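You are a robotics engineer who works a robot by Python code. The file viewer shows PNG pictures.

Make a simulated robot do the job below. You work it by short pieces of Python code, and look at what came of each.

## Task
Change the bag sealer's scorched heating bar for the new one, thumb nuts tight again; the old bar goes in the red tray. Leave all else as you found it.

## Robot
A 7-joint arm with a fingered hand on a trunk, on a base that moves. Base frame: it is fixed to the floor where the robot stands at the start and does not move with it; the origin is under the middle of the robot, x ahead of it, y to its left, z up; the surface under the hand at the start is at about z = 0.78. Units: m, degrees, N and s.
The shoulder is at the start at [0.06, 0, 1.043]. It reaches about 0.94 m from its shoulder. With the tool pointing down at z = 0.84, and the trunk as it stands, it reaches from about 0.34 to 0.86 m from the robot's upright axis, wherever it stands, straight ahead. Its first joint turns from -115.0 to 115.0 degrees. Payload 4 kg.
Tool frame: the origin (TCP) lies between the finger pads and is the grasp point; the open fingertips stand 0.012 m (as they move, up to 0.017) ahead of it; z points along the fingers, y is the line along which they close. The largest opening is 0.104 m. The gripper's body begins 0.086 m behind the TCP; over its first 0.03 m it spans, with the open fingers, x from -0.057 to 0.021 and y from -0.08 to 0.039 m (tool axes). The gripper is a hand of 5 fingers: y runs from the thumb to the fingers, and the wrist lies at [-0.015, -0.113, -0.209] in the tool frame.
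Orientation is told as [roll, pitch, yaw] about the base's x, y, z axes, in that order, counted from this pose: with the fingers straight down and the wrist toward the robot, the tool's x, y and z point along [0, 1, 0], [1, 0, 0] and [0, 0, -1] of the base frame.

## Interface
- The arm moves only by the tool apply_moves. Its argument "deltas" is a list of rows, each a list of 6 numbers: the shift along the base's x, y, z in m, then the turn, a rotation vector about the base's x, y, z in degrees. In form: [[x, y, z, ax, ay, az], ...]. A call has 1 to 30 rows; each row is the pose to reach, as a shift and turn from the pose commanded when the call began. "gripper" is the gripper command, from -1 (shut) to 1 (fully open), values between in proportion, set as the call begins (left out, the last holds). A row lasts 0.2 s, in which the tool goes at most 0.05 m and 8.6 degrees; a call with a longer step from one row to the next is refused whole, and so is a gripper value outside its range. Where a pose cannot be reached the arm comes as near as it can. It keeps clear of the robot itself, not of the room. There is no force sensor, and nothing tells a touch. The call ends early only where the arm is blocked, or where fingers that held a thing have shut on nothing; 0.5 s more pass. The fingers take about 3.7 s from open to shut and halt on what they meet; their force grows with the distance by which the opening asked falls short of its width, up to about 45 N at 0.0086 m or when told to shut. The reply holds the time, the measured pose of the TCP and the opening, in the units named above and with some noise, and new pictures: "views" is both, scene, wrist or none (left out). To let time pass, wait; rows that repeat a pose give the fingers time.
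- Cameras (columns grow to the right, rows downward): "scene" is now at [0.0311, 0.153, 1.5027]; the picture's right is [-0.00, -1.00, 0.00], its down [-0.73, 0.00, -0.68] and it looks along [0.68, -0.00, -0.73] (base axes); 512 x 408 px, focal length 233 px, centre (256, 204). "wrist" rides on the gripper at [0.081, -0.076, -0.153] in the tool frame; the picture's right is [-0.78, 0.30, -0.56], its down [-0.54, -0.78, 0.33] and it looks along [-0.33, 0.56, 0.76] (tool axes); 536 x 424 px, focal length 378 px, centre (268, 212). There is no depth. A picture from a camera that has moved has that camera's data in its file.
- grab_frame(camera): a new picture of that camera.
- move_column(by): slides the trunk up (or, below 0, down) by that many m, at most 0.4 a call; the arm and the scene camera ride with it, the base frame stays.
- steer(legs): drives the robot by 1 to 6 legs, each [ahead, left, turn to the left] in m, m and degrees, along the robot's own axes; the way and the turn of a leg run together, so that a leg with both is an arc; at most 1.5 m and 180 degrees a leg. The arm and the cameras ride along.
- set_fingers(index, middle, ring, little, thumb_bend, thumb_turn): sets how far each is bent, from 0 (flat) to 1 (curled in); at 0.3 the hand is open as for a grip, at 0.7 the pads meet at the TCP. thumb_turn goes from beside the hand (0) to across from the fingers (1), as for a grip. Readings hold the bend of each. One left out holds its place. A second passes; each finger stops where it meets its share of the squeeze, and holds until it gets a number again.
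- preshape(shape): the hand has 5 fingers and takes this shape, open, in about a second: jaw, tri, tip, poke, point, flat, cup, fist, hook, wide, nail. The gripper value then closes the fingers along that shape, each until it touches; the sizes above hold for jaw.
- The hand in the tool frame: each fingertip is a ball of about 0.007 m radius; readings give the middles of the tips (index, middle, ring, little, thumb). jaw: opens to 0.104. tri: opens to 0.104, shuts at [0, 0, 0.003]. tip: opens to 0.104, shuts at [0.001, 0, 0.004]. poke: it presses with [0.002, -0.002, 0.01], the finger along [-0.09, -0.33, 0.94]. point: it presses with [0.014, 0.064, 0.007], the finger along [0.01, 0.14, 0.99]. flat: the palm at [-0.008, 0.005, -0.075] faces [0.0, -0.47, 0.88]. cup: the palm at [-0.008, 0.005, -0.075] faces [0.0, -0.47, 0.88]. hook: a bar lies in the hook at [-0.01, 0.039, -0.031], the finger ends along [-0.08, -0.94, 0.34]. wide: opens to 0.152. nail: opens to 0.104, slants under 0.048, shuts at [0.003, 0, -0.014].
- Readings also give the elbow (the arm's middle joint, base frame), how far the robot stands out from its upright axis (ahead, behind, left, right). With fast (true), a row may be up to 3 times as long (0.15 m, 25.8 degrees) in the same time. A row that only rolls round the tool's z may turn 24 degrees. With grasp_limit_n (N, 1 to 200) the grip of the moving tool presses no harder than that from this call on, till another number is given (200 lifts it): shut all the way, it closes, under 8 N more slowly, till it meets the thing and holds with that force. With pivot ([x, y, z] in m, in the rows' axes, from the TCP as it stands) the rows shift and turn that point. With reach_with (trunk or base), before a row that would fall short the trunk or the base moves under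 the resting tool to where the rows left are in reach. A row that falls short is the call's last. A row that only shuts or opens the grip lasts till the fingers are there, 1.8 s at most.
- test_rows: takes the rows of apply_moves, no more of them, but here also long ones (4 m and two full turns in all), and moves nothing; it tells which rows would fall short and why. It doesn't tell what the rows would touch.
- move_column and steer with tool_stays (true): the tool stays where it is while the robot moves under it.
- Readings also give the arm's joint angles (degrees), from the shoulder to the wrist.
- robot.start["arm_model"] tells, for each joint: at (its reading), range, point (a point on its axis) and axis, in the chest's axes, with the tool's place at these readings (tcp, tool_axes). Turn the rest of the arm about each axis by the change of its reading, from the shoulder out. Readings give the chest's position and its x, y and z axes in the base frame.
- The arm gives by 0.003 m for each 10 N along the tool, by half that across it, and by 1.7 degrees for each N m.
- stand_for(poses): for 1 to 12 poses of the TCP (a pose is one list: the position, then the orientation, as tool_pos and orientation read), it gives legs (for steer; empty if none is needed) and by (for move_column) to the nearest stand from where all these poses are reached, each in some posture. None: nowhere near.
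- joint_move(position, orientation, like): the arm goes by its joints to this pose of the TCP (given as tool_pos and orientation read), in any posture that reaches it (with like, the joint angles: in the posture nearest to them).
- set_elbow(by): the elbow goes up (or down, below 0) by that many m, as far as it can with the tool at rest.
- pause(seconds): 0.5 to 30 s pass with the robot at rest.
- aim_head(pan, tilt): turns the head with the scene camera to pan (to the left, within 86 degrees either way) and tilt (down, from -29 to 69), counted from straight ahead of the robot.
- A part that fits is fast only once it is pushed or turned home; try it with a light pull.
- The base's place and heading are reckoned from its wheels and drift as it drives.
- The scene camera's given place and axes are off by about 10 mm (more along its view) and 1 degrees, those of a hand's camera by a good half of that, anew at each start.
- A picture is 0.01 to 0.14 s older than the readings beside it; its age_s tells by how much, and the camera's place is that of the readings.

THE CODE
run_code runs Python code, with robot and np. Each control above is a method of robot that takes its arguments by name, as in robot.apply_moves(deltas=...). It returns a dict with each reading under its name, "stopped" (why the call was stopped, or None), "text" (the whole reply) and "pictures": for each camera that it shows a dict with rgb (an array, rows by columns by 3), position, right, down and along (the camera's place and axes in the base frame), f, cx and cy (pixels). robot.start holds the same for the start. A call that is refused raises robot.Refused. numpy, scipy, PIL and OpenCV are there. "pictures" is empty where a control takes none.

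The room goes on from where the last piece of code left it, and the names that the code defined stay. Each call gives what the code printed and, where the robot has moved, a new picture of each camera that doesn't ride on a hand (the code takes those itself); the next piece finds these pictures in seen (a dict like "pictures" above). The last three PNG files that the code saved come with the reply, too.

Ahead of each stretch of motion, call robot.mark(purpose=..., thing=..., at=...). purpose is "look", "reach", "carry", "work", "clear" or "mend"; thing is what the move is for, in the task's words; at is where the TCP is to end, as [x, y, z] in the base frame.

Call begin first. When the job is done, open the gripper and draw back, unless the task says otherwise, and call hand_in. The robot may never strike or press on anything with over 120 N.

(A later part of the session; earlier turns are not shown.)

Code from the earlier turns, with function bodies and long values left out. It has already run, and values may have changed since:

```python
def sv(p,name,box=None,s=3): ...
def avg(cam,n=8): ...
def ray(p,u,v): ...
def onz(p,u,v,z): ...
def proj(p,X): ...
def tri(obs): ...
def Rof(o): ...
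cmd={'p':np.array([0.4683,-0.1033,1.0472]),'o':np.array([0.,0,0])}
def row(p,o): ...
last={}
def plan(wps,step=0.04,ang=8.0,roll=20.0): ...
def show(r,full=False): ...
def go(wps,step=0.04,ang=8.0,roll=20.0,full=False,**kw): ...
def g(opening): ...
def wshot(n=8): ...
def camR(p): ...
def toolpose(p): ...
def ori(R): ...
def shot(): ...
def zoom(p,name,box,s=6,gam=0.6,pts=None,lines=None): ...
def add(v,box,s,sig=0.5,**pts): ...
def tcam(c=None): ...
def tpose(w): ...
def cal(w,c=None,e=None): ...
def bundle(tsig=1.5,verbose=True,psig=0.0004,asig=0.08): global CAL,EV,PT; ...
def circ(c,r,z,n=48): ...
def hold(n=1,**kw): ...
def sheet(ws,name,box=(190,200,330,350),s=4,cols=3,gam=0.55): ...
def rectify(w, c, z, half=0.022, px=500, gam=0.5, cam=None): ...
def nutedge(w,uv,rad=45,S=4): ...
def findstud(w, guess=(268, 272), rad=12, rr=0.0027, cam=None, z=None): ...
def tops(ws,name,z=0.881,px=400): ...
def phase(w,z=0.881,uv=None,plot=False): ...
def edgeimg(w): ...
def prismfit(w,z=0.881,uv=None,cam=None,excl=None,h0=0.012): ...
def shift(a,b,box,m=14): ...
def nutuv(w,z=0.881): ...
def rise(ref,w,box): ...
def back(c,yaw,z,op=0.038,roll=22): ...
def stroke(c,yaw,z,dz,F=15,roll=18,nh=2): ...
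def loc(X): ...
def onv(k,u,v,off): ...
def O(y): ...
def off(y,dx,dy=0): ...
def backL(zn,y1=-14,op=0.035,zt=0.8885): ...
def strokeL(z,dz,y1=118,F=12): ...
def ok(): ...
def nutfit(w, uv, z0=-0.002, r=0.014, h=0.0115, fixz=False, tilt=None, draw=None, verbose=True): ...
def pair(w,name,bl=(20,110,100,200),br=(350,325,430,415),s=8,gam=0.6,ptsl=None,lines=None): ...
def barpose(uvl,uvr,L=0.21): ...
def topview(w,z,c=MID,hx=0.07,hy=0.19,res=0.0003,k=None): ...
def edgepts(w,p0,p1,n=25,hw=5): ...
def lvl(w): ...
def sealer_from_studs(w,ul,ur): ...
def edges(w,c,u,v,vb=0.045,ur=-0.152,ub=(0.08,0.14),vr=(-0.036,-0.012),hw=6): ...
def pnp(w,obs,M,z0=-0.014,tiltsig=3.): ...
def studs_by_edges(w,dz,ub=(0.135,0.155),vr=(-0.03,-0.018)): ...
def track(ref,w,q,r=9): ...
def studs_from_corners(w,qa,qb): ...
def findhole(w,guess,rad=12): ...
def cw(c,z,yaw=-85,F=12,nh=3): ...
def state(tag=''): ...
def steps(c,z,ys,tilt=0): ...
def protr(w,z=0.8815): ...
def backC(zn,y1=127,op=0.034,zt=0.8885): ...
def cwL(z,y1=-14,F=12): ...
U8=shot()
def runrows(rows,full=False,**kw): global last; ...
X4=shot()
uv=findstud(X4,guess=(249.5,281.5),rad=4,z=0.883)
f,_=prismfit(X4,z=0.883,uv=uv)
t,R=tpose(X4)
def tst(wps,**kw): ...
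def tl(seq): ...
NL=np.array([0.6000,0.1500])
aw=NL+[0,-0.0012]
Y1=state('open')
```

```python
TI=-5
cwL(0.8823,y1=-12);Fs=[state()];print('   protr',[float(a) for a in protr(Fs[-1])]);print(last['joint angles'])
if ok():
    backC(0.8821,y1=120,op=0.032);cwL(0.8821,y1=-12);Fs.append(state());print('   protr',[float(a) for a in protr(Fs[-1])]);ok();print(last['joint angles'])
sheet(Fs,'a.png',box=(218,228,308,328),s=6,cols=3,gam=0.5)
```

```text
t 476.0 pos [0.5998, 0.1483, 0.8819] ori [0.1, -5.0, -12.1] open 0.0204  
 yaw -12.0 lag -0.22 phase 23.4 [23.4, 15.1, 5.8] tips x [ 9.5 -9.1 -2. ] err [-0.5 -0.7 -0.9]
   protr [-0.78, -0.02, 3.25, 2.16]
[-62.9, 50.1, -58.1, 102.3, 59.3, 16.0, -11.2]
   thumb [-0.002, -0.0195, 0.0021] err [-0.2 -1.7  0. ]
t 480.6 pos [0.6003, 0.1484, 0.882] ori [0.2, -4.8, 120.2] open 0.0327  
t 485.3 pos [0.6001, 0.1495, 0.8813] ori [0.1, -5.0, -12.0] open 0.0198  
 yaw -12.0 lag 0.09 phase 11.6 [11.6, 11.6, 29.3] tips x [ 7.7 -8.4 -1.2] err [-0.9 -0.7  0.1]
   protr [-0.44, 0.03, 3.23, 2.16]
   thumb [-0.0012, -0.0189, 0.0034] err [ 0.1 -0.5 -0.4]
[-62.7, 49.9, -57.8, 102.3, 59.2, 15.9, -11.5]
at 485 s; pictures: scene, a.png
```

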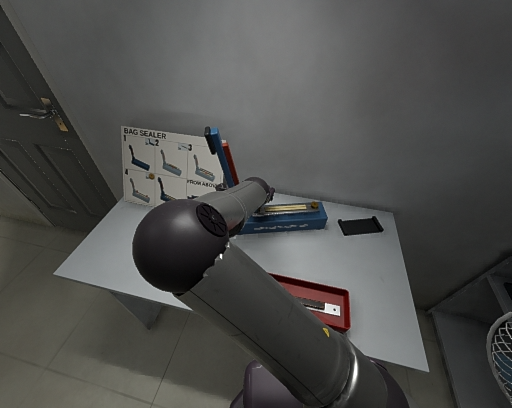

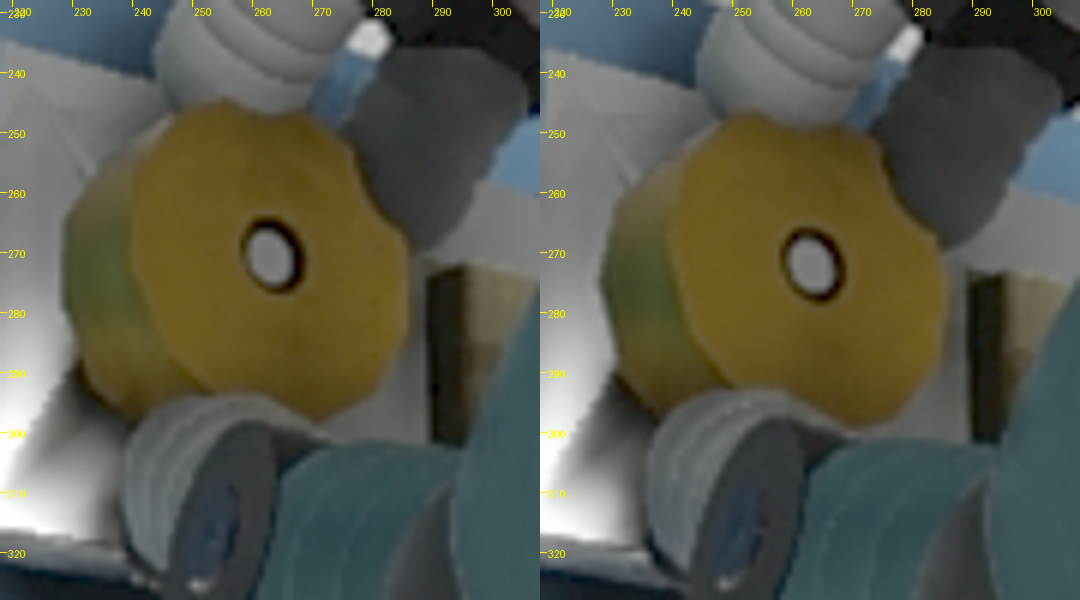

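```python
backC(0.882,y1=120,op=0.032);cwL(0.882,y1=-12,F=13);Fs=[state()];print('   protr',[float(a) for a in protr(Fs[-1])]);ok()
def regrip(y=42,F=20,z=0.8795,dx=0.0):
    p=NL+off(y,dx)
    runrows([(cmd['p'].copy(),cmd['o'].copy())]+plan([([*NL,0.882],[0,0,cmd['o'][2]+14]),([*p,z+0.001],[0,0,y-8]),([*p,z],[0,0,y])],ang=8.5),gripper=g(0.036))
    w=state('open');print('   protr',[float(a) for a in protr(w)])
    hold(1,gripper=-1,grasp_limit_n=F);return [w,state('grip')]
Ts=regrip(dx=0.001);print(last['joint angles'])
sheet(Fs+Ts,'a.png',box=(218,228,308,328),s=5,cols=3,gam=0.5)
```

```text
t 489.9 pos [0.6002, 0.1495, 0.8814] ori [-0.1, -4.9, 120.4] open 0.0324  
t 494.5 pos [0.5982, 0.1479, 0.8818] ori [0.0, -5.0, -11.6] open 0.0194  
 yaw -12.0 lag 0.25 phase 27.2 [27.2, 24.4, 15.6] tips x [ 9.3 -9.3  0.9] err [-1.3  0.3  0.8]
   protr [-0.06, -0.0, 3.25, 2.16]
   thumb [0.0009, -0.0183, 0.0025] err [-1.8 -2.1  0.2]
t 497.4 pos [0.5992, 0.1503, 0.8804] ori [0.0, -0.1, 42.2] open 0.0355  
open yaw 42.0 lag 0.17 phase 25.5 [25.5, 26.3, 28.5] tips x [ 9.  -8.3  0.8] err [0.6 1.1 2.1]
   protr [-0.12, -0.02, 3.32, 2.11]
t 499.0 pos [0.5989, 0.1501, 0.88] ori [0.0, 0.0, 42.3] open 0.0183  
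grip yaw 42.0 lag 0.21 phase 26.0 [26.0, 26.4, 25.3] tips x [ 9.4 -8.8  0.4] err [0.4 0.9 1.8]
[-19.7, 37.6, -16.4, 95.5, 66.3, 31.8, -86.5]
at 499 s; pictures: scene, a.png
```

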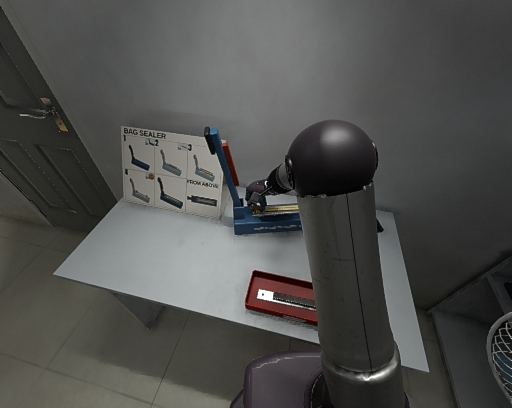

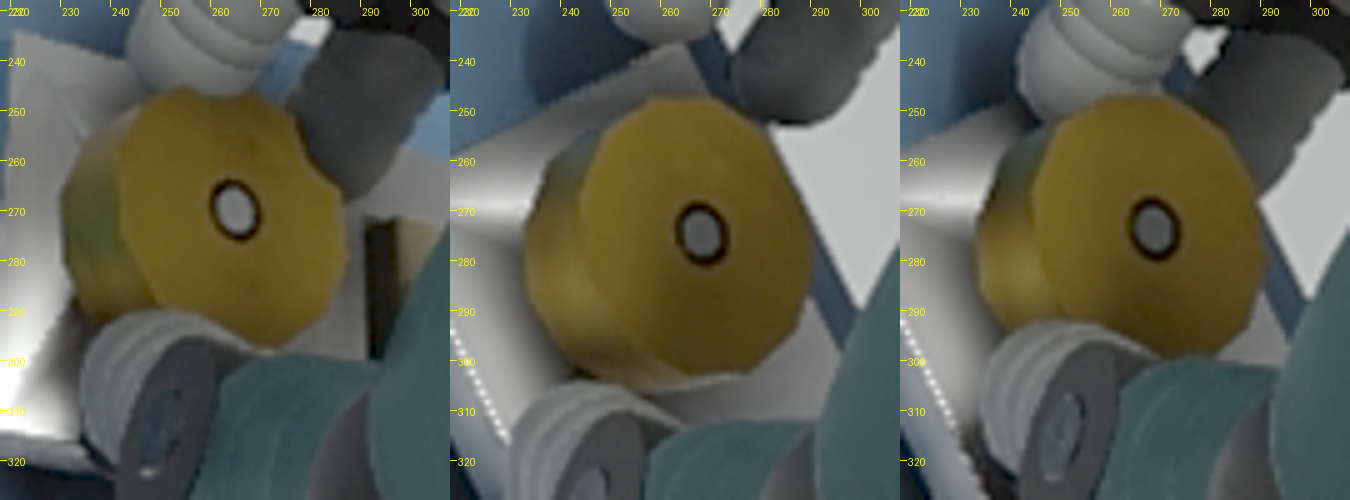

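```python
def tighten(c,ys,dx=0.002,z=0.8793,**kw):
    for y in ys:
        y0=cmd['o'][2];n_=int(np.ceil(abs(y-y0)/8.4))
        go([([*(c+off(a,dx)),z],a) for a in np.linspace(y0,y,n_+1)[1:]],ang=8.5,**kw);w=state();Ts.append(w);tp=np.array(last['fingertips'])
        print('   protr',float(protr(w)[0]),'tips y',tp[[0,1,4],1])
        if abs(tp[4,0])>0.007 or tp[:2,1].min()<0.009: return True
    return False
print(tighten(NL,(24,6,-11)))
sheet(Ts[1:],'a.png',box=(218,228,308,328),s=4,cols=4,gam=0.5)
```

```text
t 500.1 pos [0.6003, 0.1506, 0.88] ori [-0.1, -0.1, 24.1] open 0.0179  
 yaw 24.0 lag 0.08 phase 9.5 [9.5, 10.4, 29.7] tips x [ 8.9 -9.  -1.1] err [-0.3  0.1  0.8]
   protr -0.02 tips y [ 0.0134  0.0153 -0.0188]
t 501.4 pos [0.6006, 0.1508, 0.8799] ori [0.0, 0.0, 6.0] open 0.018  
 yaw 6.0 lag -0.08 phase 22.7 [22.7, 19.9, 19.9] tips x [ 8.9 -8.6 -1.9] err [-0.6  0.1  1.1]
   protr 0.0 tips y [ 0.0134  0.0161 -0.0187]
t 502.4 pos [0.6006, 0.1518, 0.8801] ori [0.1, 0.2, -10.6] open 0.018  
 yaw -11.0 lag 0.42 phase 28.7 [28.7, 28.7, 6.5] tips x [  8.9 -10.4  -1. ] err [-1.8  0.8 -0.1]
   protr 0.02 tips y [ 0.0134  0.0146 -0.0181]
False
at 502 s; pictures: scene, a.png
```

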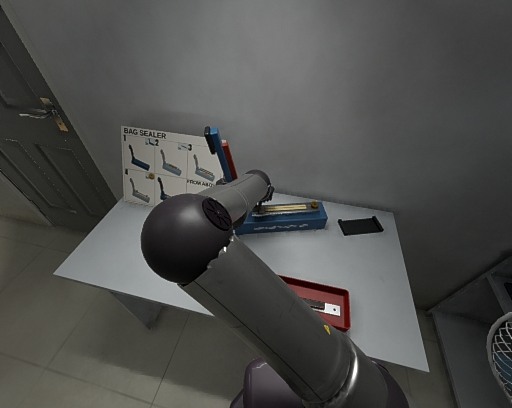

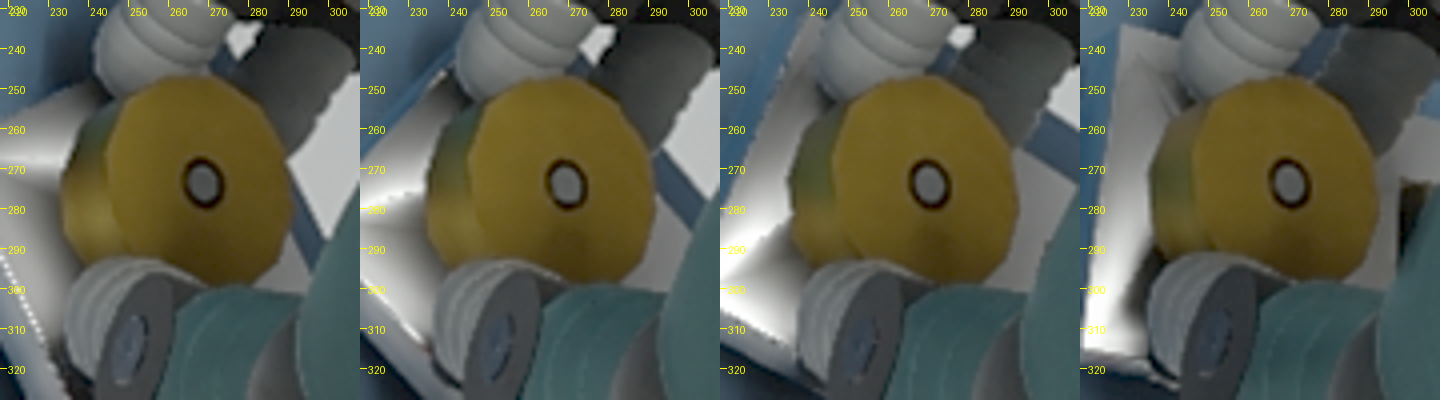

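```python
Ts=regrip(dx=0.002,F=21,z=0.8793)
print(tighten(NL,(24,6,-11),dx=0.0025))
sheet(Ts[1:],'a.png',box=(218,228,308,328),s=4,cols=4,gam=0.5)
```

```text
t 508.7 pos [0.5994, 0.1508, 0.8792] ori [-0.1, 0.2, 42.3] open 0.0361  
open yaw 42.0 lag 0.33 phase 2.7 [2.7, 2.7, 12.0] tips x [ 9.2 -8.6  0.6] err [0.6 0.1 0.5]
   protr [-0.01, -0.01, 2.7, 2.66]
t 510.7 pos [0.599, 0.1513, 0.879] ori [-0.1, 0.1, 42.3] open 0.0186  
grip yaw 42.0 lag 0.19 phase 2.6 [2.6, 11.8, 11.8] tips x [ 9.2 -9.7  0.2] err [0.2 0.6 0.2]
t 512.2 pos [0.5999, 0.1513, 0.8789] ori [-0.1, -0.2, 24.3] open 0.0189  
 yaw 24.0 lag 0.11 phase 10.6 [10.6, 25.3, 29.8] tips x [ 9.2 -9.7  0.2] err [-1.4  1.2  1.3]
   protr 0.12 tips y [ 0.0119  0.0157 -0.0188]
t 513.2 pos [0.5995, 0.1534, 0.8793] ori [0.2, 0.0, 6.2] open 0.0178  
 yaw 6.0 lag 0.1 phase 5.7 [5.7, 30.0, 22.7] tips x [ 9.2 -9.7 -0.7] err [0.9 1.1 0.1]
   protr 0.1 tips y [ 0.0119  0.0157 -0.0194]
t 514.4 pos [0.6015, 0.1532, 0.8795] ori [0.2, 0.2, -10.7] open 0.0178  
 yaw -11.0 lag 0.22 phase 18.5 [18.5, 10.2, 11.6] tips x [ 7.5 -9.7 -0.7] err [-0.1  1.9  1.5]
   protr 0.16 tips y [ 0.0122  0.0157 -0.0194]
False
at 514 s; pictures: scene, a.png
```

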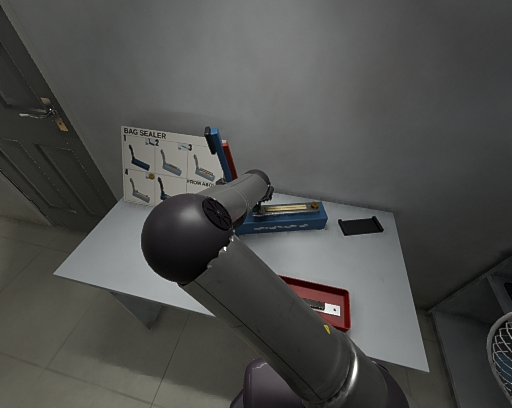

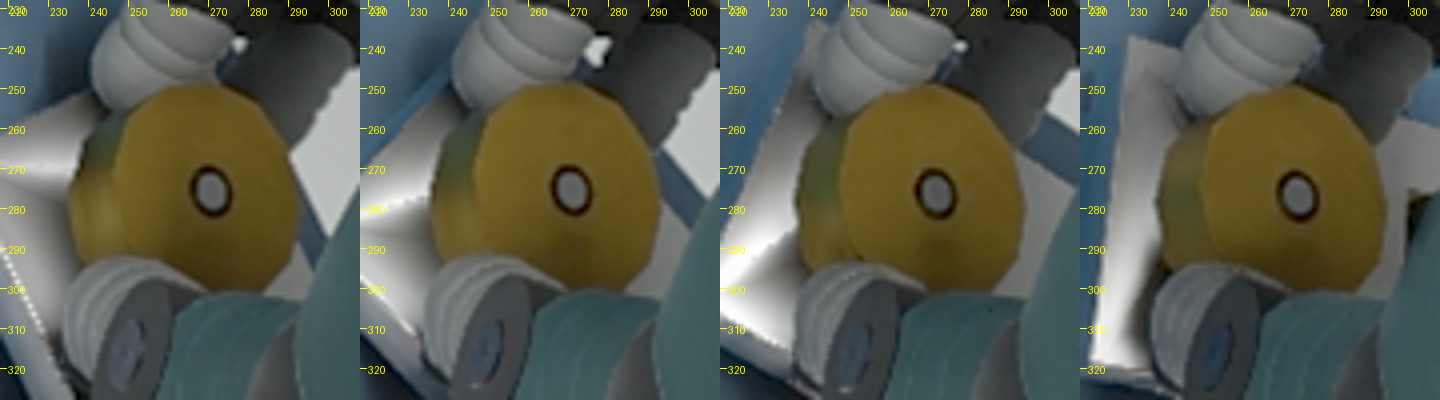

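```python
print(last['joint angles'])
Ts=regrip(dx=0.0015,F=23,z=0.8793);print(last['joint angles'])
print(tighten(NL,(28,15,2,-11),dx=0.0025))
sheet(Ts,'a.png',box=(218,228,308,328),s=5,cols=3,gam=0.5)
```

```text
[-59.9, 50.2, -57.2, 98.5, 55.0, 23.0, -9.0]
t 517.1 pos [0.5994, 0.1504, 0.8811] ori [-0.3, 0.1, 42.5] open 0.038  
open yaw 42.0 lag 0.38 phase 12.9 [12.9, 12.9, 12.4] tips x [ 7.3 -9.3 -0.2] err [ 0.2 -0.4  1.3]
   protr [0.04, -0.07, 3.31, 2.07]
t 518.9 pos [0.5989, 0.1507, 0.88] ori [-0.1, 0.1, 42.3] open 0.0179  
grip yaw 42.0 lag 0.19 phase 13.2 [13.2, 13.2, 6.1] tips x [10.4 -8.2  1.1] err [ 0.1 -0.7  0.8]
[-18.2, 37.2, -14.2, 95.6, 64.5, 30.8, -85.7]
t 520.0 pos [0.5981, 0.1511, 0.8791] ori [0.1, -0.2, 28.3] open 0.0165  
 yaw 28.0 lag 0.23 phase 2.4 [2.4, 2.4, 28.6] tips x [ 7.4 -7.5 -0.9] err [-0.5  0.2 -0.4]
   protr 0.19 tips y [ 0.0129  0.016  -0.0175]
t 520.9 pos [0.5986, 0.1515, 0.8791] ori [0.3, 0.1, 15.4] open 0.0165  
 yaw 15.0 lag 0.25 phase 19.8 [19.8, 19.9, 19.4] tips x [ 7.4 -7.8 -0.9] err [-1.6  1.8  0.4]
   protr 0.25 tips y [ 0.0129  0.0158 -0.0175]
t 521.8 pos [0.6017, 0.1531, 0.8792] ori [0.1, -0.2, 2.5] open 0.0161  
 yaw 2.0 lag 0.49 phase 9.1 [9.1, 9.1, 8.7] tips x [ 8.2 -7.8 -1.3] err [-0.   1.1  1.5]
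   protr 0.17 tips y [ 0.0121  0.0158 -0.0179]
t 522.7 pos [0.6013, 0.1524, 0.8803] ori [-0.1, 0.1, -10.2] open 0.0161  
 yaw -11.0 lag 0.57 phase 28.8 [28.8, 28.9, 29.0] tips x [ 8.2 -7.3 -1.1] err [-1.1  1.4  1. ]
   protr 0.24 tips y [ 0.0121  0.017  -0.0182]
False
at 523 s; pictures: scene, a.png
```

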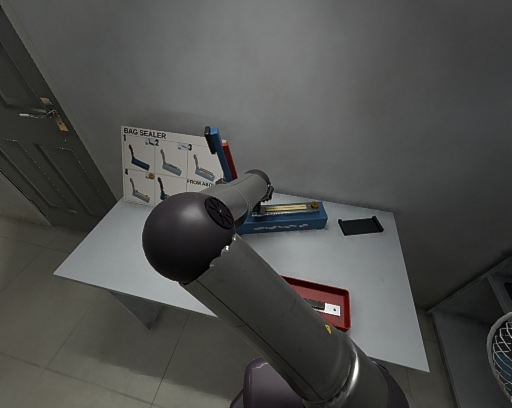

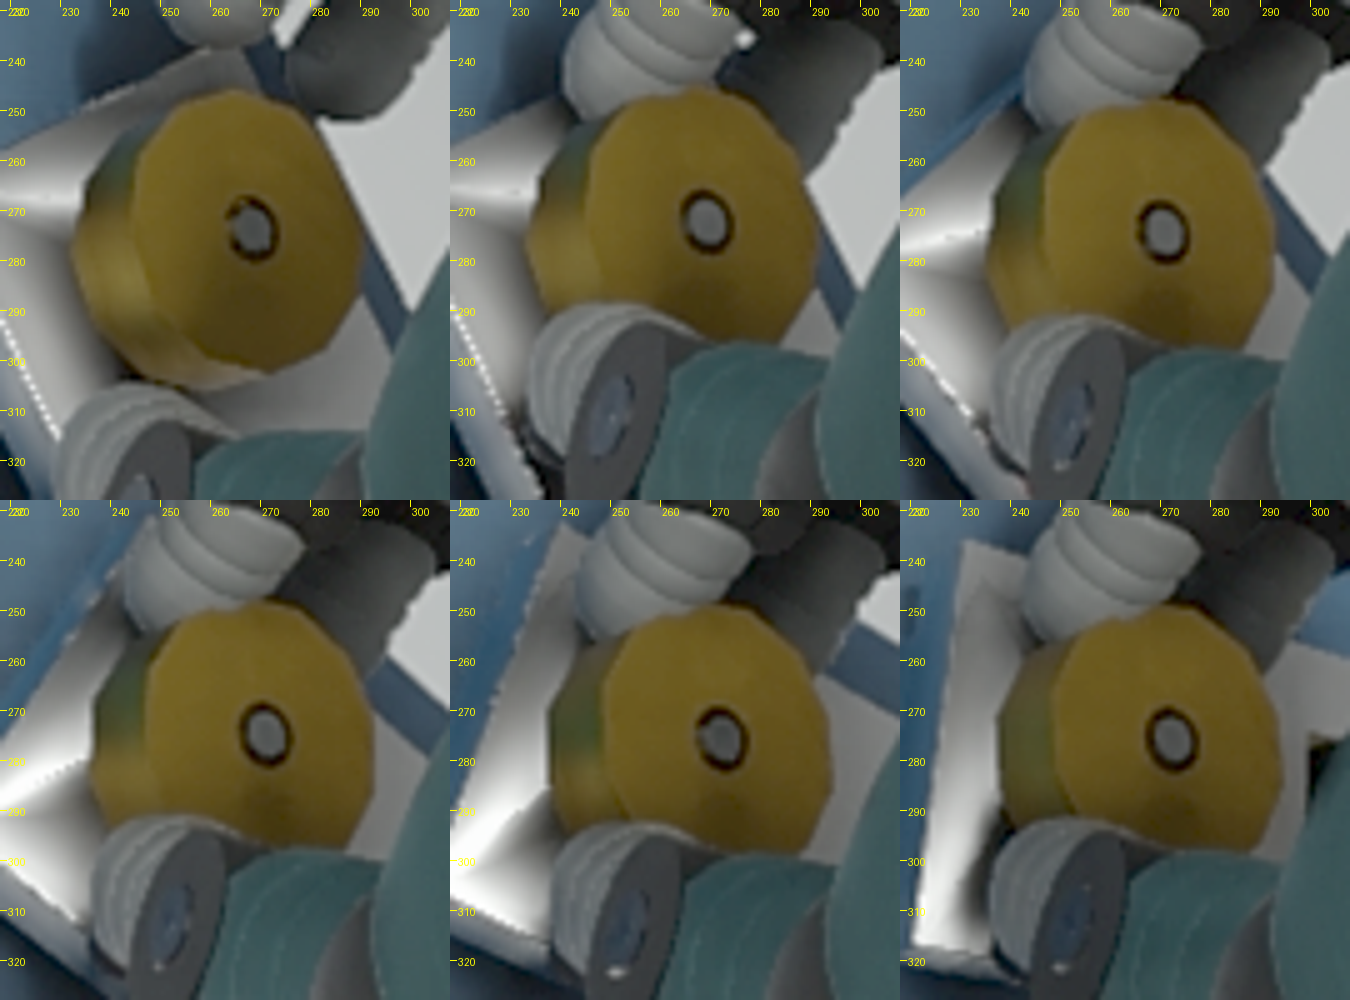

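```python
Ts=regrip(dx=0.0018,F=25,z=0.8791);print(last['joint angles'])
print(tighten(NL,(28,15,2,-11),dx=0.0028,z=0.879,grasp_limit_n=28))
sheet(Ts,'a.png',box=(218,228,308,328),s=5,cols=3,gam=0.5)
```

```text
t 525.4 pos [0.5993, 0.1508, 0.8789] ori [-0.2, 0.3, 42.4] open 0.0367  
open yaw 42.0 lag 0.47 phase 0.6 [0.6, 0.6, 0.6] tips x [ 8.4 -8.5 -0.6] err [-0.4  2.  -0.5]
   protr [0.02, -0.0, 3.25, 2.08]
t 527.2 pos [0.5982, 0.1514, 0.8792] ori [0.0, 0.3, 42.3] open 0.0201  
grip yaw 42.0 lag 0.39 phase 0.6 [0.6, 0.6, 19.5] tips x [ 8.3 -8.7  0.1] err [-0.9  1.7 -0.7]
[-17.3, 37.2, -12.8, 95.6, 63.2, 30.3, -84.8]
t 528.1 pos [0.598, 0.1512, 0.8783] ori [-0.2, 0.0, 28.3] open 0.0171  
 yaw 28.0 lag 0.25 phase 29.2 [29.2, 2.0, 2.2] tips x [ 10.4 -10.6  -3.5] err [-1.5  0.7 -0.9]
   protr 0.2 tips y [ 0.012   0.0167 -0.0166]
t 529.0 pos [0.5984, 0.1529, 0.8786] ori [0.2, 0.3, 15.8] open 0.0157  
 yaw 15.0 lag 0.81 phase 25.5 [25.5, 25.7, 29.0] tips x [  9.3 -10.6  -6.4] err [-0.6  0.2 -0.6]
   protr 0.12 tips y [ 0.0111  0.0167 -0.0171]
t 530.0 pos [0.5988, 0.1544, 0.8776] ori [0.2, 0.0, 2.7] open 0.0154  
 yaw 2.0 lag 0.78 phase 14.3 [14.3, 14.3, 13.5] tips x [  9.3 -10.6  -4.7] err [-1.5  0.9  0. ]
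   protr 0.24 tips y [ 0.0111  0.0167 -0.0173]
t 531.0 pos [0.6049, 0.1545, 0.8793] ori [0.5, -0.2, -10.7] open 0.0133  
 yaw -11.0 lag 0.12 phase 11.8 [11.8, 1.6, 29.3] tips x [ 7.8 -9.3 13.3] err [2.6 2.1 0.9]
   protr -5.45 tips y [0.0086 0.0127 0.0041]
True
at 531 s; pictures: scene, a.png
```

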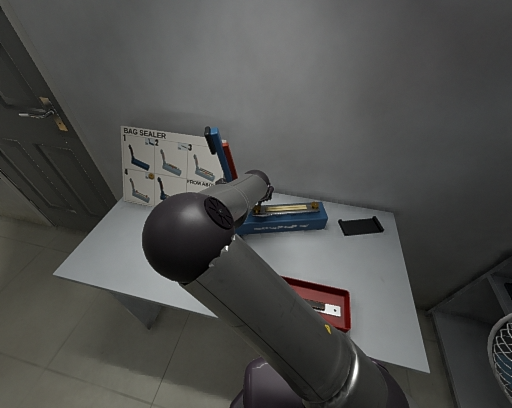

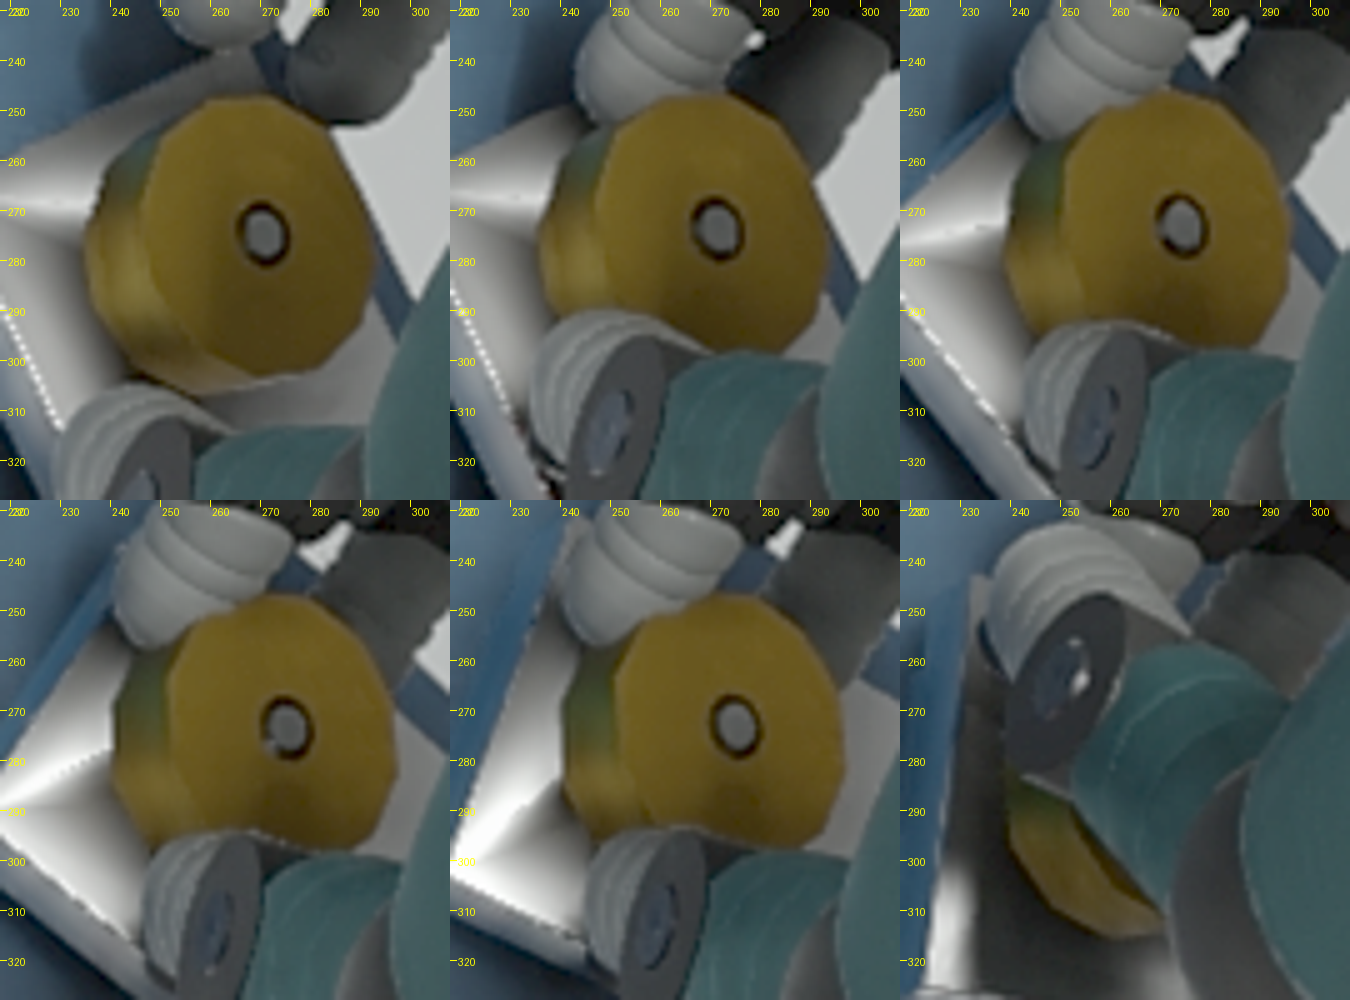

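```python
import inspect
print(cmd)
print(last['text'])
w=robot.grab_frame(camera='wrist')
print(w.keys())
from PIL import Image
Image.fromarray(w['pictures']['wrist']['rgb']).resize((1072,848),Image.LANCZOS).save('w0.png')
s=robot.grab_frame(camera='scene')
Image.fromarray(s['pictures']['scene']['rgb']).resize((1024,816),Image.LANCZOS).save('s0.png')
```

```text
{'p': array([0.6005, 0.1527, 0.879 ]), 'o': array([  0.,   0., -11.])}
time: 531.0
tool_pos: [0.6049, 0.1545, 0.8793]
orientation: [0.5, -0.2, -10.7]
opening: 0.0133
shape: tri
bend: [0.7, 0.67, 1.0, 1.0, 0.68, 0.96]
fingertips: [[0.0078, 0.0086, 0.0019], [-0.0093, 0.0127, 0.0033], [-0.0252, -0.0042, -0.066], [-0.0373, -0.0058, -0.0704], [0.0133, 0.0041, -0.0053]]
joint angles: [-59.8, 49.8, -56.7, 98.6, 55.0, 22.2, -9.0]
elbow: [0.1927, 0.2306, 1.2704]
joints allow a turn about the tool's z of: [130.0, -200.0]
trunk travel left (down, up): [-0.623, 0.367]
robot x, y, heading: [0.0019, 0.0024, -0.1]
stands out: [0.656, 0.276, 0.311, 0.276]
chest position: [0.0032, 0.0023, 1.0431]
chest axes: [[1.0, -0.0004, -0.0031], [0.0004, 1.0, -0.0019], [0.0031, 0.0019, 1.0]]
head pan, tilt: [0.0, 46.9]
dict_keys(['stopped', 'text', 'taken', 'pictures'])
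at 531 s; pictures: w0.png, s0.png
```

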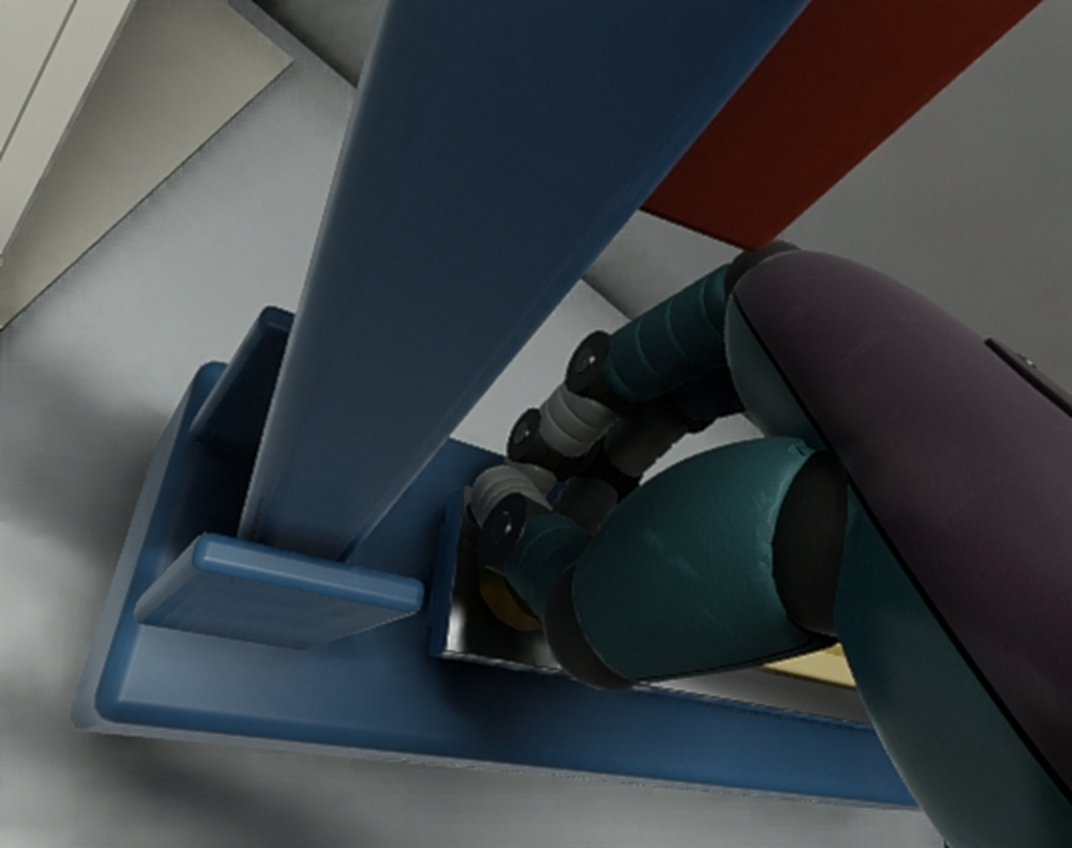

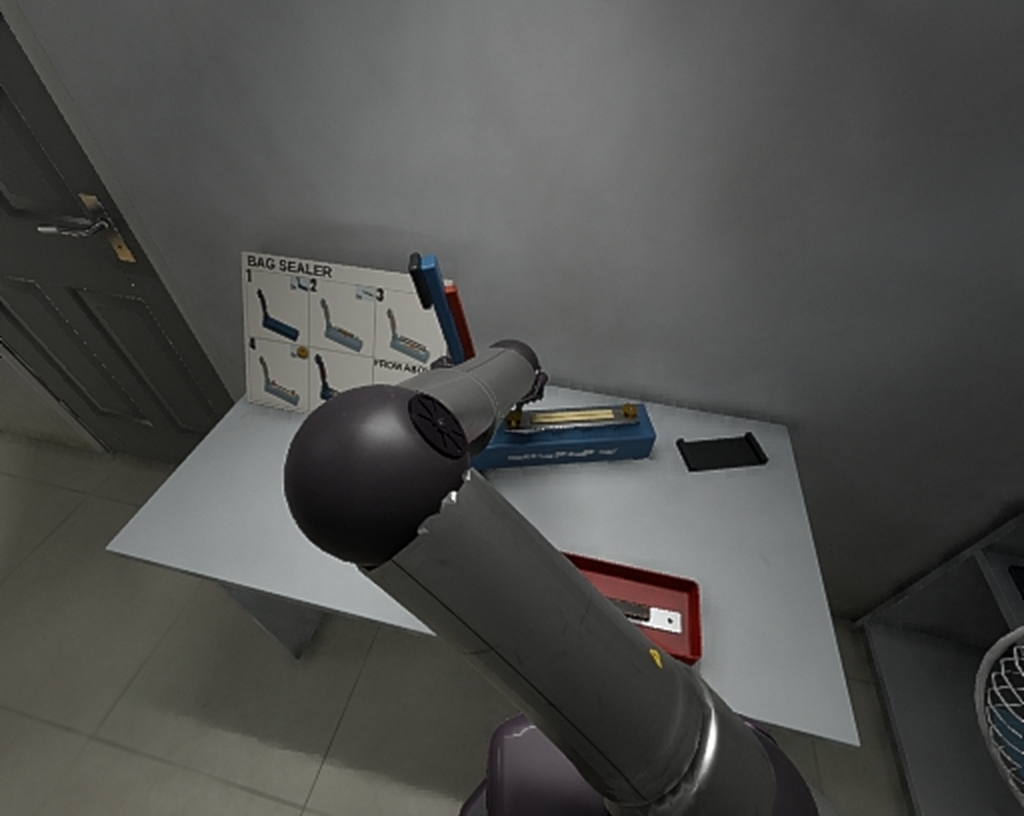

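```python
robot.mark(purpose='clear',thing='left thumb nut',at=[0.600,0.150,0.897])
r=go([([0.6065,0.156,0.882],-11),([0.6065,0.156,0.893],-10)],grasp_limit_n=4)
print(last['tool_pos'],last['fingertips'])
r=go([([0.603,0.152,0.897],-3),([0.600,0.150,0.897],5)],gripper=g(0.04),grasp_limit_n=25)
print(last['tool_pos'],last['fingertips'],last['opening'])
wL=state('released');print(protr(wL))
sv(wL,'w0.png',None,2);sv(wL,'w1.png',(200,240,340,360),7)
```

```text
t 532.0 pos [0.6067, 0.1572, 0.893] ori [-0.1, -0.1, -9.9] open 0.0058  
[0.6067, 0.1572, 0.893] [[0.0076, 0.0065, 0.0028], [-0.0088, 0.0069, 0.0024], [-0.0252, -0.0042, -0.066], [-0.0373, -0.0058, -0.0704], [0.0009, -0.0049, 0.0009]]
t 533.0 pos [0.6009, 0.151, 0.897] ori [-0.2, 0.2, 5.1] open 0.0403  
[0.6009, 0.151, 0.897] [[0.0095, 0.0269, 0.0038], [-0.0089, 0.0267, 0.0033], [-0.0252, -0.0056, -0.0561], [-0.0356, -0.008, -0.0614], [0.0002, -0.0272, 0.003]] 0.0403
released yaw 5.0 lag 0.03 phase 15.0 [15.0, 20.1, 21.9] tips x [ 9.5 -8.9  0.2] err [ 0.7  2.4 -0.6]
(np.float64(-0.0), np.float64(0.0), np.float64(4.96), np.float64(4.96))
at 533 s; pictures: scene, w0.png, w1.png
```

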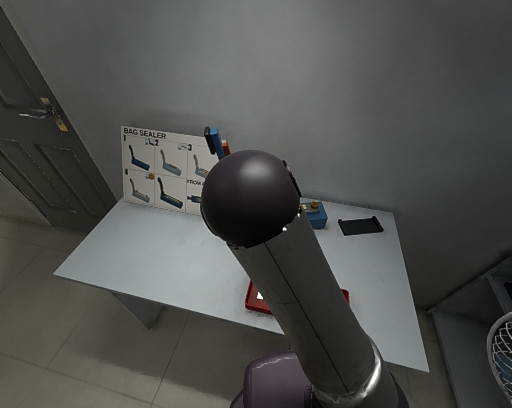

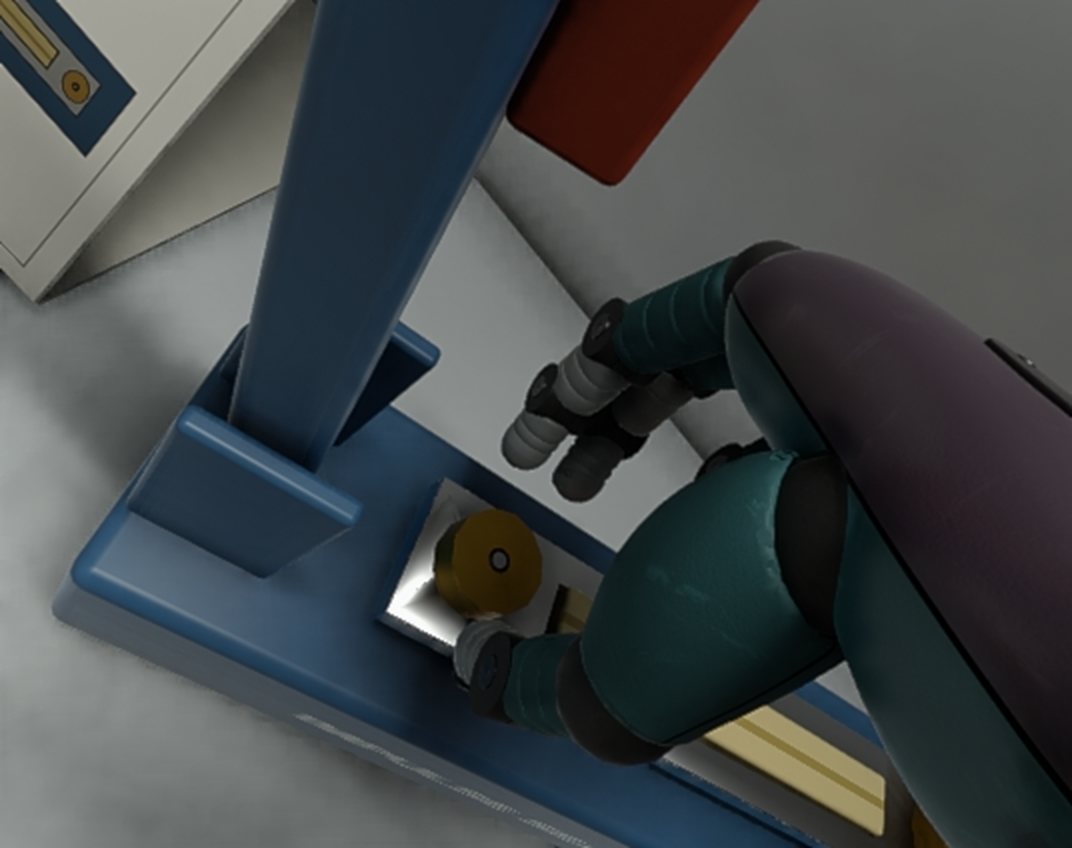

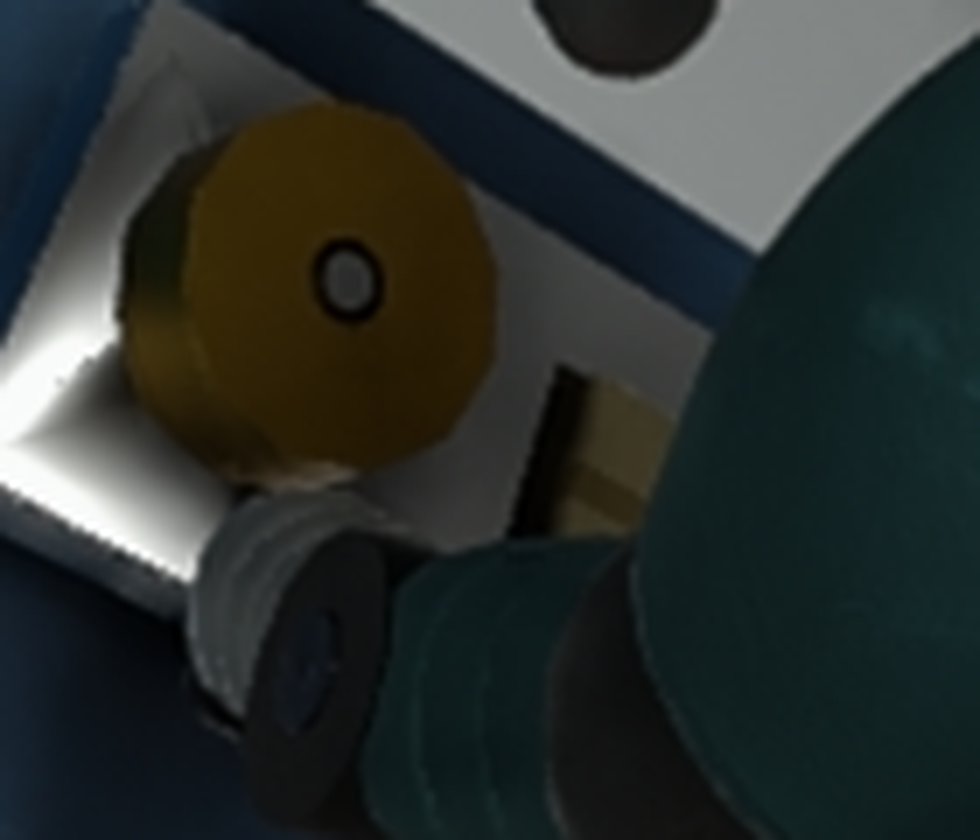

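```python
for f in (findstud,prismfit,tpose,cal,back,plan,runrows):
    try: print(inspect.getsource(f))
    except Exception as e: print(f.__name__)
for w in Ts:
    t,R=tpose(w)
    print(np.round(ori(R),2),w['ph'],np.round((t-w['cp'])*1e3,1))
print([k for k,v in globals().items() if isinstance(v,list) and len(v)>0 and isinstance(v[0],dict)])
```

```text
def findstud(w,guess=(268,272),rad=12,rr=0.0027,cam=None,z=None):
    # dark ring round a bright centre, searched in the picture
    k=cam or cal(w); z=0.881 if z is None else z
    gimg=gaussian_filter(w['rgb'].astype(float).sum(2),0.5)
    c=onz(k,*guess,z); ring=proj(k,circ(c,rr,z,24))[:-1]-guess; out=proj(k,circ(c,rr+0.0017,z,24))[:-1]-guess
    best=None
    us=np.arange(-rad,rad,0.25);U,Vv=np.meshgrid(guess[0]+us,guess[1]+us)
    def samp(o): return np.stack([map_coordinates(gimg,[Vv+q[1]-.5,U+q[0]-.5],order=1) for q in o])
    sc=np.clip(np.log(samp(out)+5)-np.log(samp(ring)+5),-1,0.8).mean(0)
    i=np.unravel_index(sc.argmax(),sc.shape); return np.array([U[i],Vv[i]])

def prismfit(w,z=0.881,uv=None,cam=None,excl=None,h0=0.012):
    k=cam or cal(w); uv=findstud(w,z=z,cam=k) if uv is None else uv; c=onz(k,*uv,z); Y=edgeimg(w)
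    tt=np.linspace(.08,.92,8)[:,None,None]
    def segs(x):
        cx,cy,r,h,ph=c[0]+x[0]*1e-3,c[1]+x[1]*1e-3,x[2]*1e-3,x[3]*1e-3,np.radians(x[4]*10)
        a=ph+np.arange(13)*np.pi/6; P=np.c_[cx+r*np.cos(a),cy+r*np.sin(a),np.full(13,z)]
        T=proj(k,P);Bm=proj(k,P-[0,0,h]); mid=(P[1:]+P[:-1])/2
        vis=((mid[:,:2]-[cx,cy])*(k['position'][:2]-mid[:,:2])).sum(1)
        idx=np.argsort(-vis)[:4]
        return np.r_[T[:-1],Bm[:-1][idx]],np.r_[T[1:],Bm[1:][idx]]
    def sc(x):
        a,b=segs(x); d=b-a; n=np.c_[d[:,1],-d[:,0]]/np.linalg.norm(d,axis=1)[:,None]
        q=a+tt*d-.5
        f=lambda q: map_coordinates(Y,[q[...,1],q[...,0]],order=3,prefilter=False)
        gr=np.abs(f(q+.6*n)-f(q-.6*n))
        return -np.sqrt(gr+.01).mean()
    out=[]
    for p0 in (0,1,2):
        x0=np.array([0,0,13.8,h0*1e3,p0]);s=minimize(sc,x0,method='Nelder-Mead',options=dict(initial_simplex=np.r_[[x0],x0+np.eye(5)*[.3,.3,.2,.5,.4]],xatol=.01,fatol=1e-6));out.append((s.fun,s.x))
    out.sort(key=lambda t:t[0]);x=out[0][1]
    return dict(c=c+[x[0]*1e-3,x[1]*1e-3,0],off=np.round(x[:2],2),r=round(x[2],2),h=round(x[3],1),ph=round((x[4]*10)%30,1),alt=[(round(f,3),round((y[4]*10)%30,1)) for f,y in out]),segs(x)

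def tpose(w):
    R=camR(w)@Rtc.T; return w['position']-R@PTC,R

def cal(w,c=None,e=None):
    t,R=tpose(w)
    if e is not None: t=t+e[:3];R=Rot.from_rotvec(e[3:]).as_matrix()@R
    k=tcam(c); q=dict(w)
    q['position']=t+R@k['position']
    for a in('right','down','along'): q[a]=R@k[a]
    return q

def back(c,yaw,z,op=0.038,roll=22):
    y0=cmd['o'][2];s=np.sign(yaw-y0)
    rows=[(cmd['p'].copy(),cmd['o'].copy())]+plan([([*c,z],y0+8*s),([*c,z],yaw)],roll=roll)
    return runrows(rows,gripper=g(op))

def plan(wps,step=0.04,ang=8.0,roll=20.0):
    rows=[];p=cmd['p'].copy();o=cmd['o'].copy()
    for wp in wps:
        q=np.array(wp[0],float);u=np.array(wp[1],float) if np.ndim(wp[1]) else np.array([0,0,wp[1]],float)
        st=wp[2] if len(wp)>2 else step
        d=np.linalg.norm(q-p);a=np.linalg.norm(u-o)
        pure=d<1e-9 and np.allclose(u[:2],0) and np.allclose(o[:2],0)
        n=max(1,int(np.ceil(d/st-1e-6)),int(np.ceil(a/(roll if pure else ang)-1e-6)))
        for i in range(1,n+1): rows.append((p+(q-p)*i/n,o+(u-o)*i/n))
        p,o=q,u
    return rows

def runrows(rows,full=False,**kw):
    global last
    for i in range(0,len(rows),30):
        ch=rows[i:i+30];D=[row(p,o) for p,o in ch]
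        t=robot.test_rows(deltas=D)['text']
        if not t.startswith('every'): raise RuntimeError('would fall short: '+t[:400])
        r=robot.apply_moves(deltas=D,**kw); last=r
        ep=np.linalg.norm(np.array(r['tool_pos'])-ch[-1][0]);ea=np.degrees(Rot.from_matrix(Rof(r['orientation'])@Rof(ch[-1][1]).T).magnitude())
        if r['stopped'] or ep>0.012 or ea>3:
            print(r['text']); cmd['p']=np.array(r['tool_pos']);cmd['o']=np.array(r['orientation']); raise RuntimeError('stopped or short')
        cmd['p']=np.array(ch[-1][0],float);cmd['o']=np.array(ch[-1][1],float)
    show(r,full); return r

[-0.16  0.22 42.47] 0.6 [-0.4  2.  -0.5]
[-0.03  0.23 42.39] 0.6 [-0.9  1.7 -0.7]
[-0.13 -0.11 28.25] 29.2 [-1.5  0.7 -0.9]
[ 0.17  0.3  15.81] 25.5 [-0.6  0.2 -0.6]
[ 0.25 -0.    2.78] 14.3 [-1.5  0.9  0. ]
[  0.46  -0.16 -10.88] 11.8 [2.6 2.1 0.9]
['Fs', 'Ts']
at 533 s; pictures: none, as the robot has not moved
```

```python
def protr2(w,N,z=0.8815):
    k=cal(w);gs=proj(k,np.array([[*N,z]]))[0]
    global findstud
    f0=findstud
    try:
        findstud=lambda w_,**kw: f0(w_,guess=tuple(gs),rad=10)
        out=protr(w,z);uv=findstud(w)
    finally: findstud=f0
    return [float(a) for a in out],uv
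for i in range(3):
    w=wshot(16);print('now',protr2(w,NL))
for w in Fs:
    t,R=tpose(w);print('Fs',np.round(t,3),np.round(ori(R),2),w.get('ph'),float(protr(w)[0]))
for k_,v in list(globals().items()):
    if isinstance(v,dict) and 'rgb' in v and v['rgb'].shape[1]==536:
        try:
            t,R=tpose(v);print(k_,np.round(t,3),np.round(ori(R),0))
        except Exception as e: pass
```

```text
now ([0.12, -0.02, 3.25, 2.12], array([249.8331, 280.0581]))
now ([0.12, -0.02, 3.25, 2.12], array([249.8331, 280.0581]))
now ([0.13, -0.02, 3.25, 2.12], array([249.8331, 280.3081]))
Fs [0.599 0.15  0.882] [  0.24  -5.01 -11.75] 27.2 -0.06
w [0.599 0.15  0.882] [  0.  -5. -12.]
W0 [ 0.47  -0.102  1.047] [0. 0. 0.]
W1 [ 0.574 -0.066  0.974] [ -0.  -0. -40.]
W1b [ 0.574 -0.066  0.974] [ -0.  -0. -40.]
W2 [ 0.619 -0.055  0.93 ] [ -0.   0. -85.]
W3 [ 0.619 -0.059  0.882] [ -0.   0. -85.]
c3 [ 0.614 -0.058  0.879] [ -0.   0. -85.]
W3b [ 0.618 -0.06   0.882] [ -0.   0. -85.]
A [ 0.619 -0.057  0.879] [ -0.   0. -85.]
B [ 0.617 -0.057  0.879] [ -0.  -0. -40.]
C [ 0.617 -0.06   0.88 ] [ 0. -0. 85.]
D [ 0.618 -0.059  0.884] [  0.  -0. -85.]
E [ 0.618 -0.059  0.882] [-0. -0. 85.]
F [ 0.617 -0.059  0.879] [  0.  -0. -85.]
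Ffree [ 0.618 -0.059  0.884] [ 0. -0. 85.]
G [ 0.618 -0.06   0.911] [ 0. -0. 85.]
H [ 0.48  -0.07   0.794] [-0. -0.  5.]
H2 [ 0.479 -0.072  0.791] [-0. -0.  5.]
L1 [0.561 0.094 0.95 ] [-0.  0. 60.]
k [ 0.006 -0.001 -0.001] [ -0.  -5. 117.]
kH [ 0.477 -0.076  0.792] [-0. -0.  5.]
L2 [0.599 0.152 0.905] [ 0. -5. -5.]
L3 [0.599 0.15  0.879] [  0.  -5. -14.]
L4 [0.594 0.157 0.879] [ 0. -5. 56.]
L5 [0.599 0.152 0.881] [  0.  -0. -10.]
L6 [0.598 0.151 0.88 ] [  0.  -0. -10.]
L7 [0.599 0.149 0.879] [ 0. -0. 28.]
L8 [0.601 0.149 0.879] [ 0. -1. 83.]
L9 [0.6   0.15  0.882] [ -0.  -7. 118.]
M0 [0.605 0.147 0.885] [-1. -8. 85.]
M1 [0.6   0.15  0.883] [ -0.  -4. -14.]
M2 [0.597 0.15  0.882] [ -0.  -8. 118.]
M3 [0.598 0.15  0.882] [ 0. -5. 84.]
Mref [0.598 0.148 0.883] [ -0.  -6. 118.]
G2 [0.6   0.149 0.914] [  0.  -6. 114.]
H3 [0.456 0.141 0.794] [ 0. -4.  5.]
H4 [0.456 0.141 0.794] [ 0. -3.  5.]
K1 [0.606 0.046 0.899] [ 0. -0.  5.]
K2 [0.608 0.047 0.867] [0. 0. 5.]
K3 [0.608 0.047 0.867] [ 0. -0.  5.]
K4 [0.609 0.047 0.901] [ 0. -0.  5.]
K5 [0.469 0.035 0.804] [ 0. -0.  6.]
K6 [0.469 0.034 0.803] [-0. -0.  6.]
K7 [0.608 0.046 0.896] [-0.  0.  5.]
K8 [0.61  0.045 0.872] [-0. -0.  5.]
K9 [0.61  0.045 0.871] [-0. -0.  5.]
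K10 [0.61  0.046 0.886] [-0. -0.  5.]
K11 [0.609 0.046 0.916] [-0.  0.  5.]
K12 [0.3   0.036 0.85 ] [  0.  11. -13.]
K13 [0.3   0.035 0.806] [  0.  11. -13.]
K14 [0.299 0.034 0.806] [ -0.  11. -13.]
N1 [ 0.594 -0.247  0.844] [0. 0. 7.]
N2 [ 0.595 -0.246  0.817] [0. 0. 7.]
N3 [ 0.594 -0.244  0.861] [0. 0. 7.]
N4 [0.607 0.046 0.908] [0. 0. 5.]
N5 [0.609 0.048 0.905] [-1. -0.  3.]
N6 [0.61  0.046 0.896] [-0. -0.  3.]
N7 [0.608 0.048 0.894] [-0. -0.  4.]
N8 [0.61  0.047 0.87 ] [ 0. -0.  4.]
N9 [0.61  0.047 0.87 ] [-0. -0.  4.]
P1 [0.47  0.033 0.804] [ 0. -0.  6.]
P2 [0.609 0.048 0.896] [0. 0. 5.]
k9 [-0.003 -0.005 -0.001] [-0. -0.  4.]
P3 [0.61  0.046 0.892] [1. 0. 6.]
P4 [0.61  0.044 0.878] [0. 0. 6.]
P5 [0.61  0.047 0.865] [0. 0. 6.]
P6 [0.609 0.047 0.865] [0. 0. 6.]
Q1 [ 0.48  -0.072  0.813] [-0. -0. 50.]
Q2 [ 0.482 -0.069  0.792] [-0.  0. 50.]
Q3 [ 0.482 -0.069  0.792] [-0.  0. 50.]
Q4 [ 0.617 -0.057  0.913] [ 0.  0. 85.]
Q5 [ 0.616 -0.059  0.897] [ 0.  0. 85.]
Q6 [ 0.617 -0.06   0.889] [ 0.  0. 85.]
Q7 [ 0.617 -0.059  0.884] [ 0.  0. 85.]
Q8 [ 0.619 -0.06   0.883] [  0.  -0. -85.]
TR [ 0.619 -0.059  0.885] [  0.  -0. -40.]
U1 [0.457 0.139 0.817] [ 0. -4. 60.]
U2 [0.459 0.138 0.795] [-0. -4. 60.]
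U3 [0.459 0.138 0.794] [ 0. -4. 60.]
U4 [0.599 0.15  0.916] [ -0.  -4. 118.]
U5 [0.599 0.148 0.897] [  0.  -5. 118.]
U6 [0.598 0.148 0.887] [ -0.  -4. 118.]
U7 [0.6   0.153 0.884] [  0.  -5. -14.]
U8 [0.602 0.149 0.887] [  0.  -5. 127.]
X1 [0.603 0.152 0.897] [  1.  -6. -87.]
X2 [0.599 0.152 0.896] [ -0.  -6. -56.]
X3 [0.599 0.156 0.894] [ -0.  -5. -38.]
X4 [0.6   0.152 0.899] [-0. -6. -5.]
Y1 [0.601 0.15  0.881] [ -0.  -6. 120.]
wL [0.601 0.152 0.896] [-0.  0.  5.]
at 533 s; pictures: none, as the robot has not moved
```

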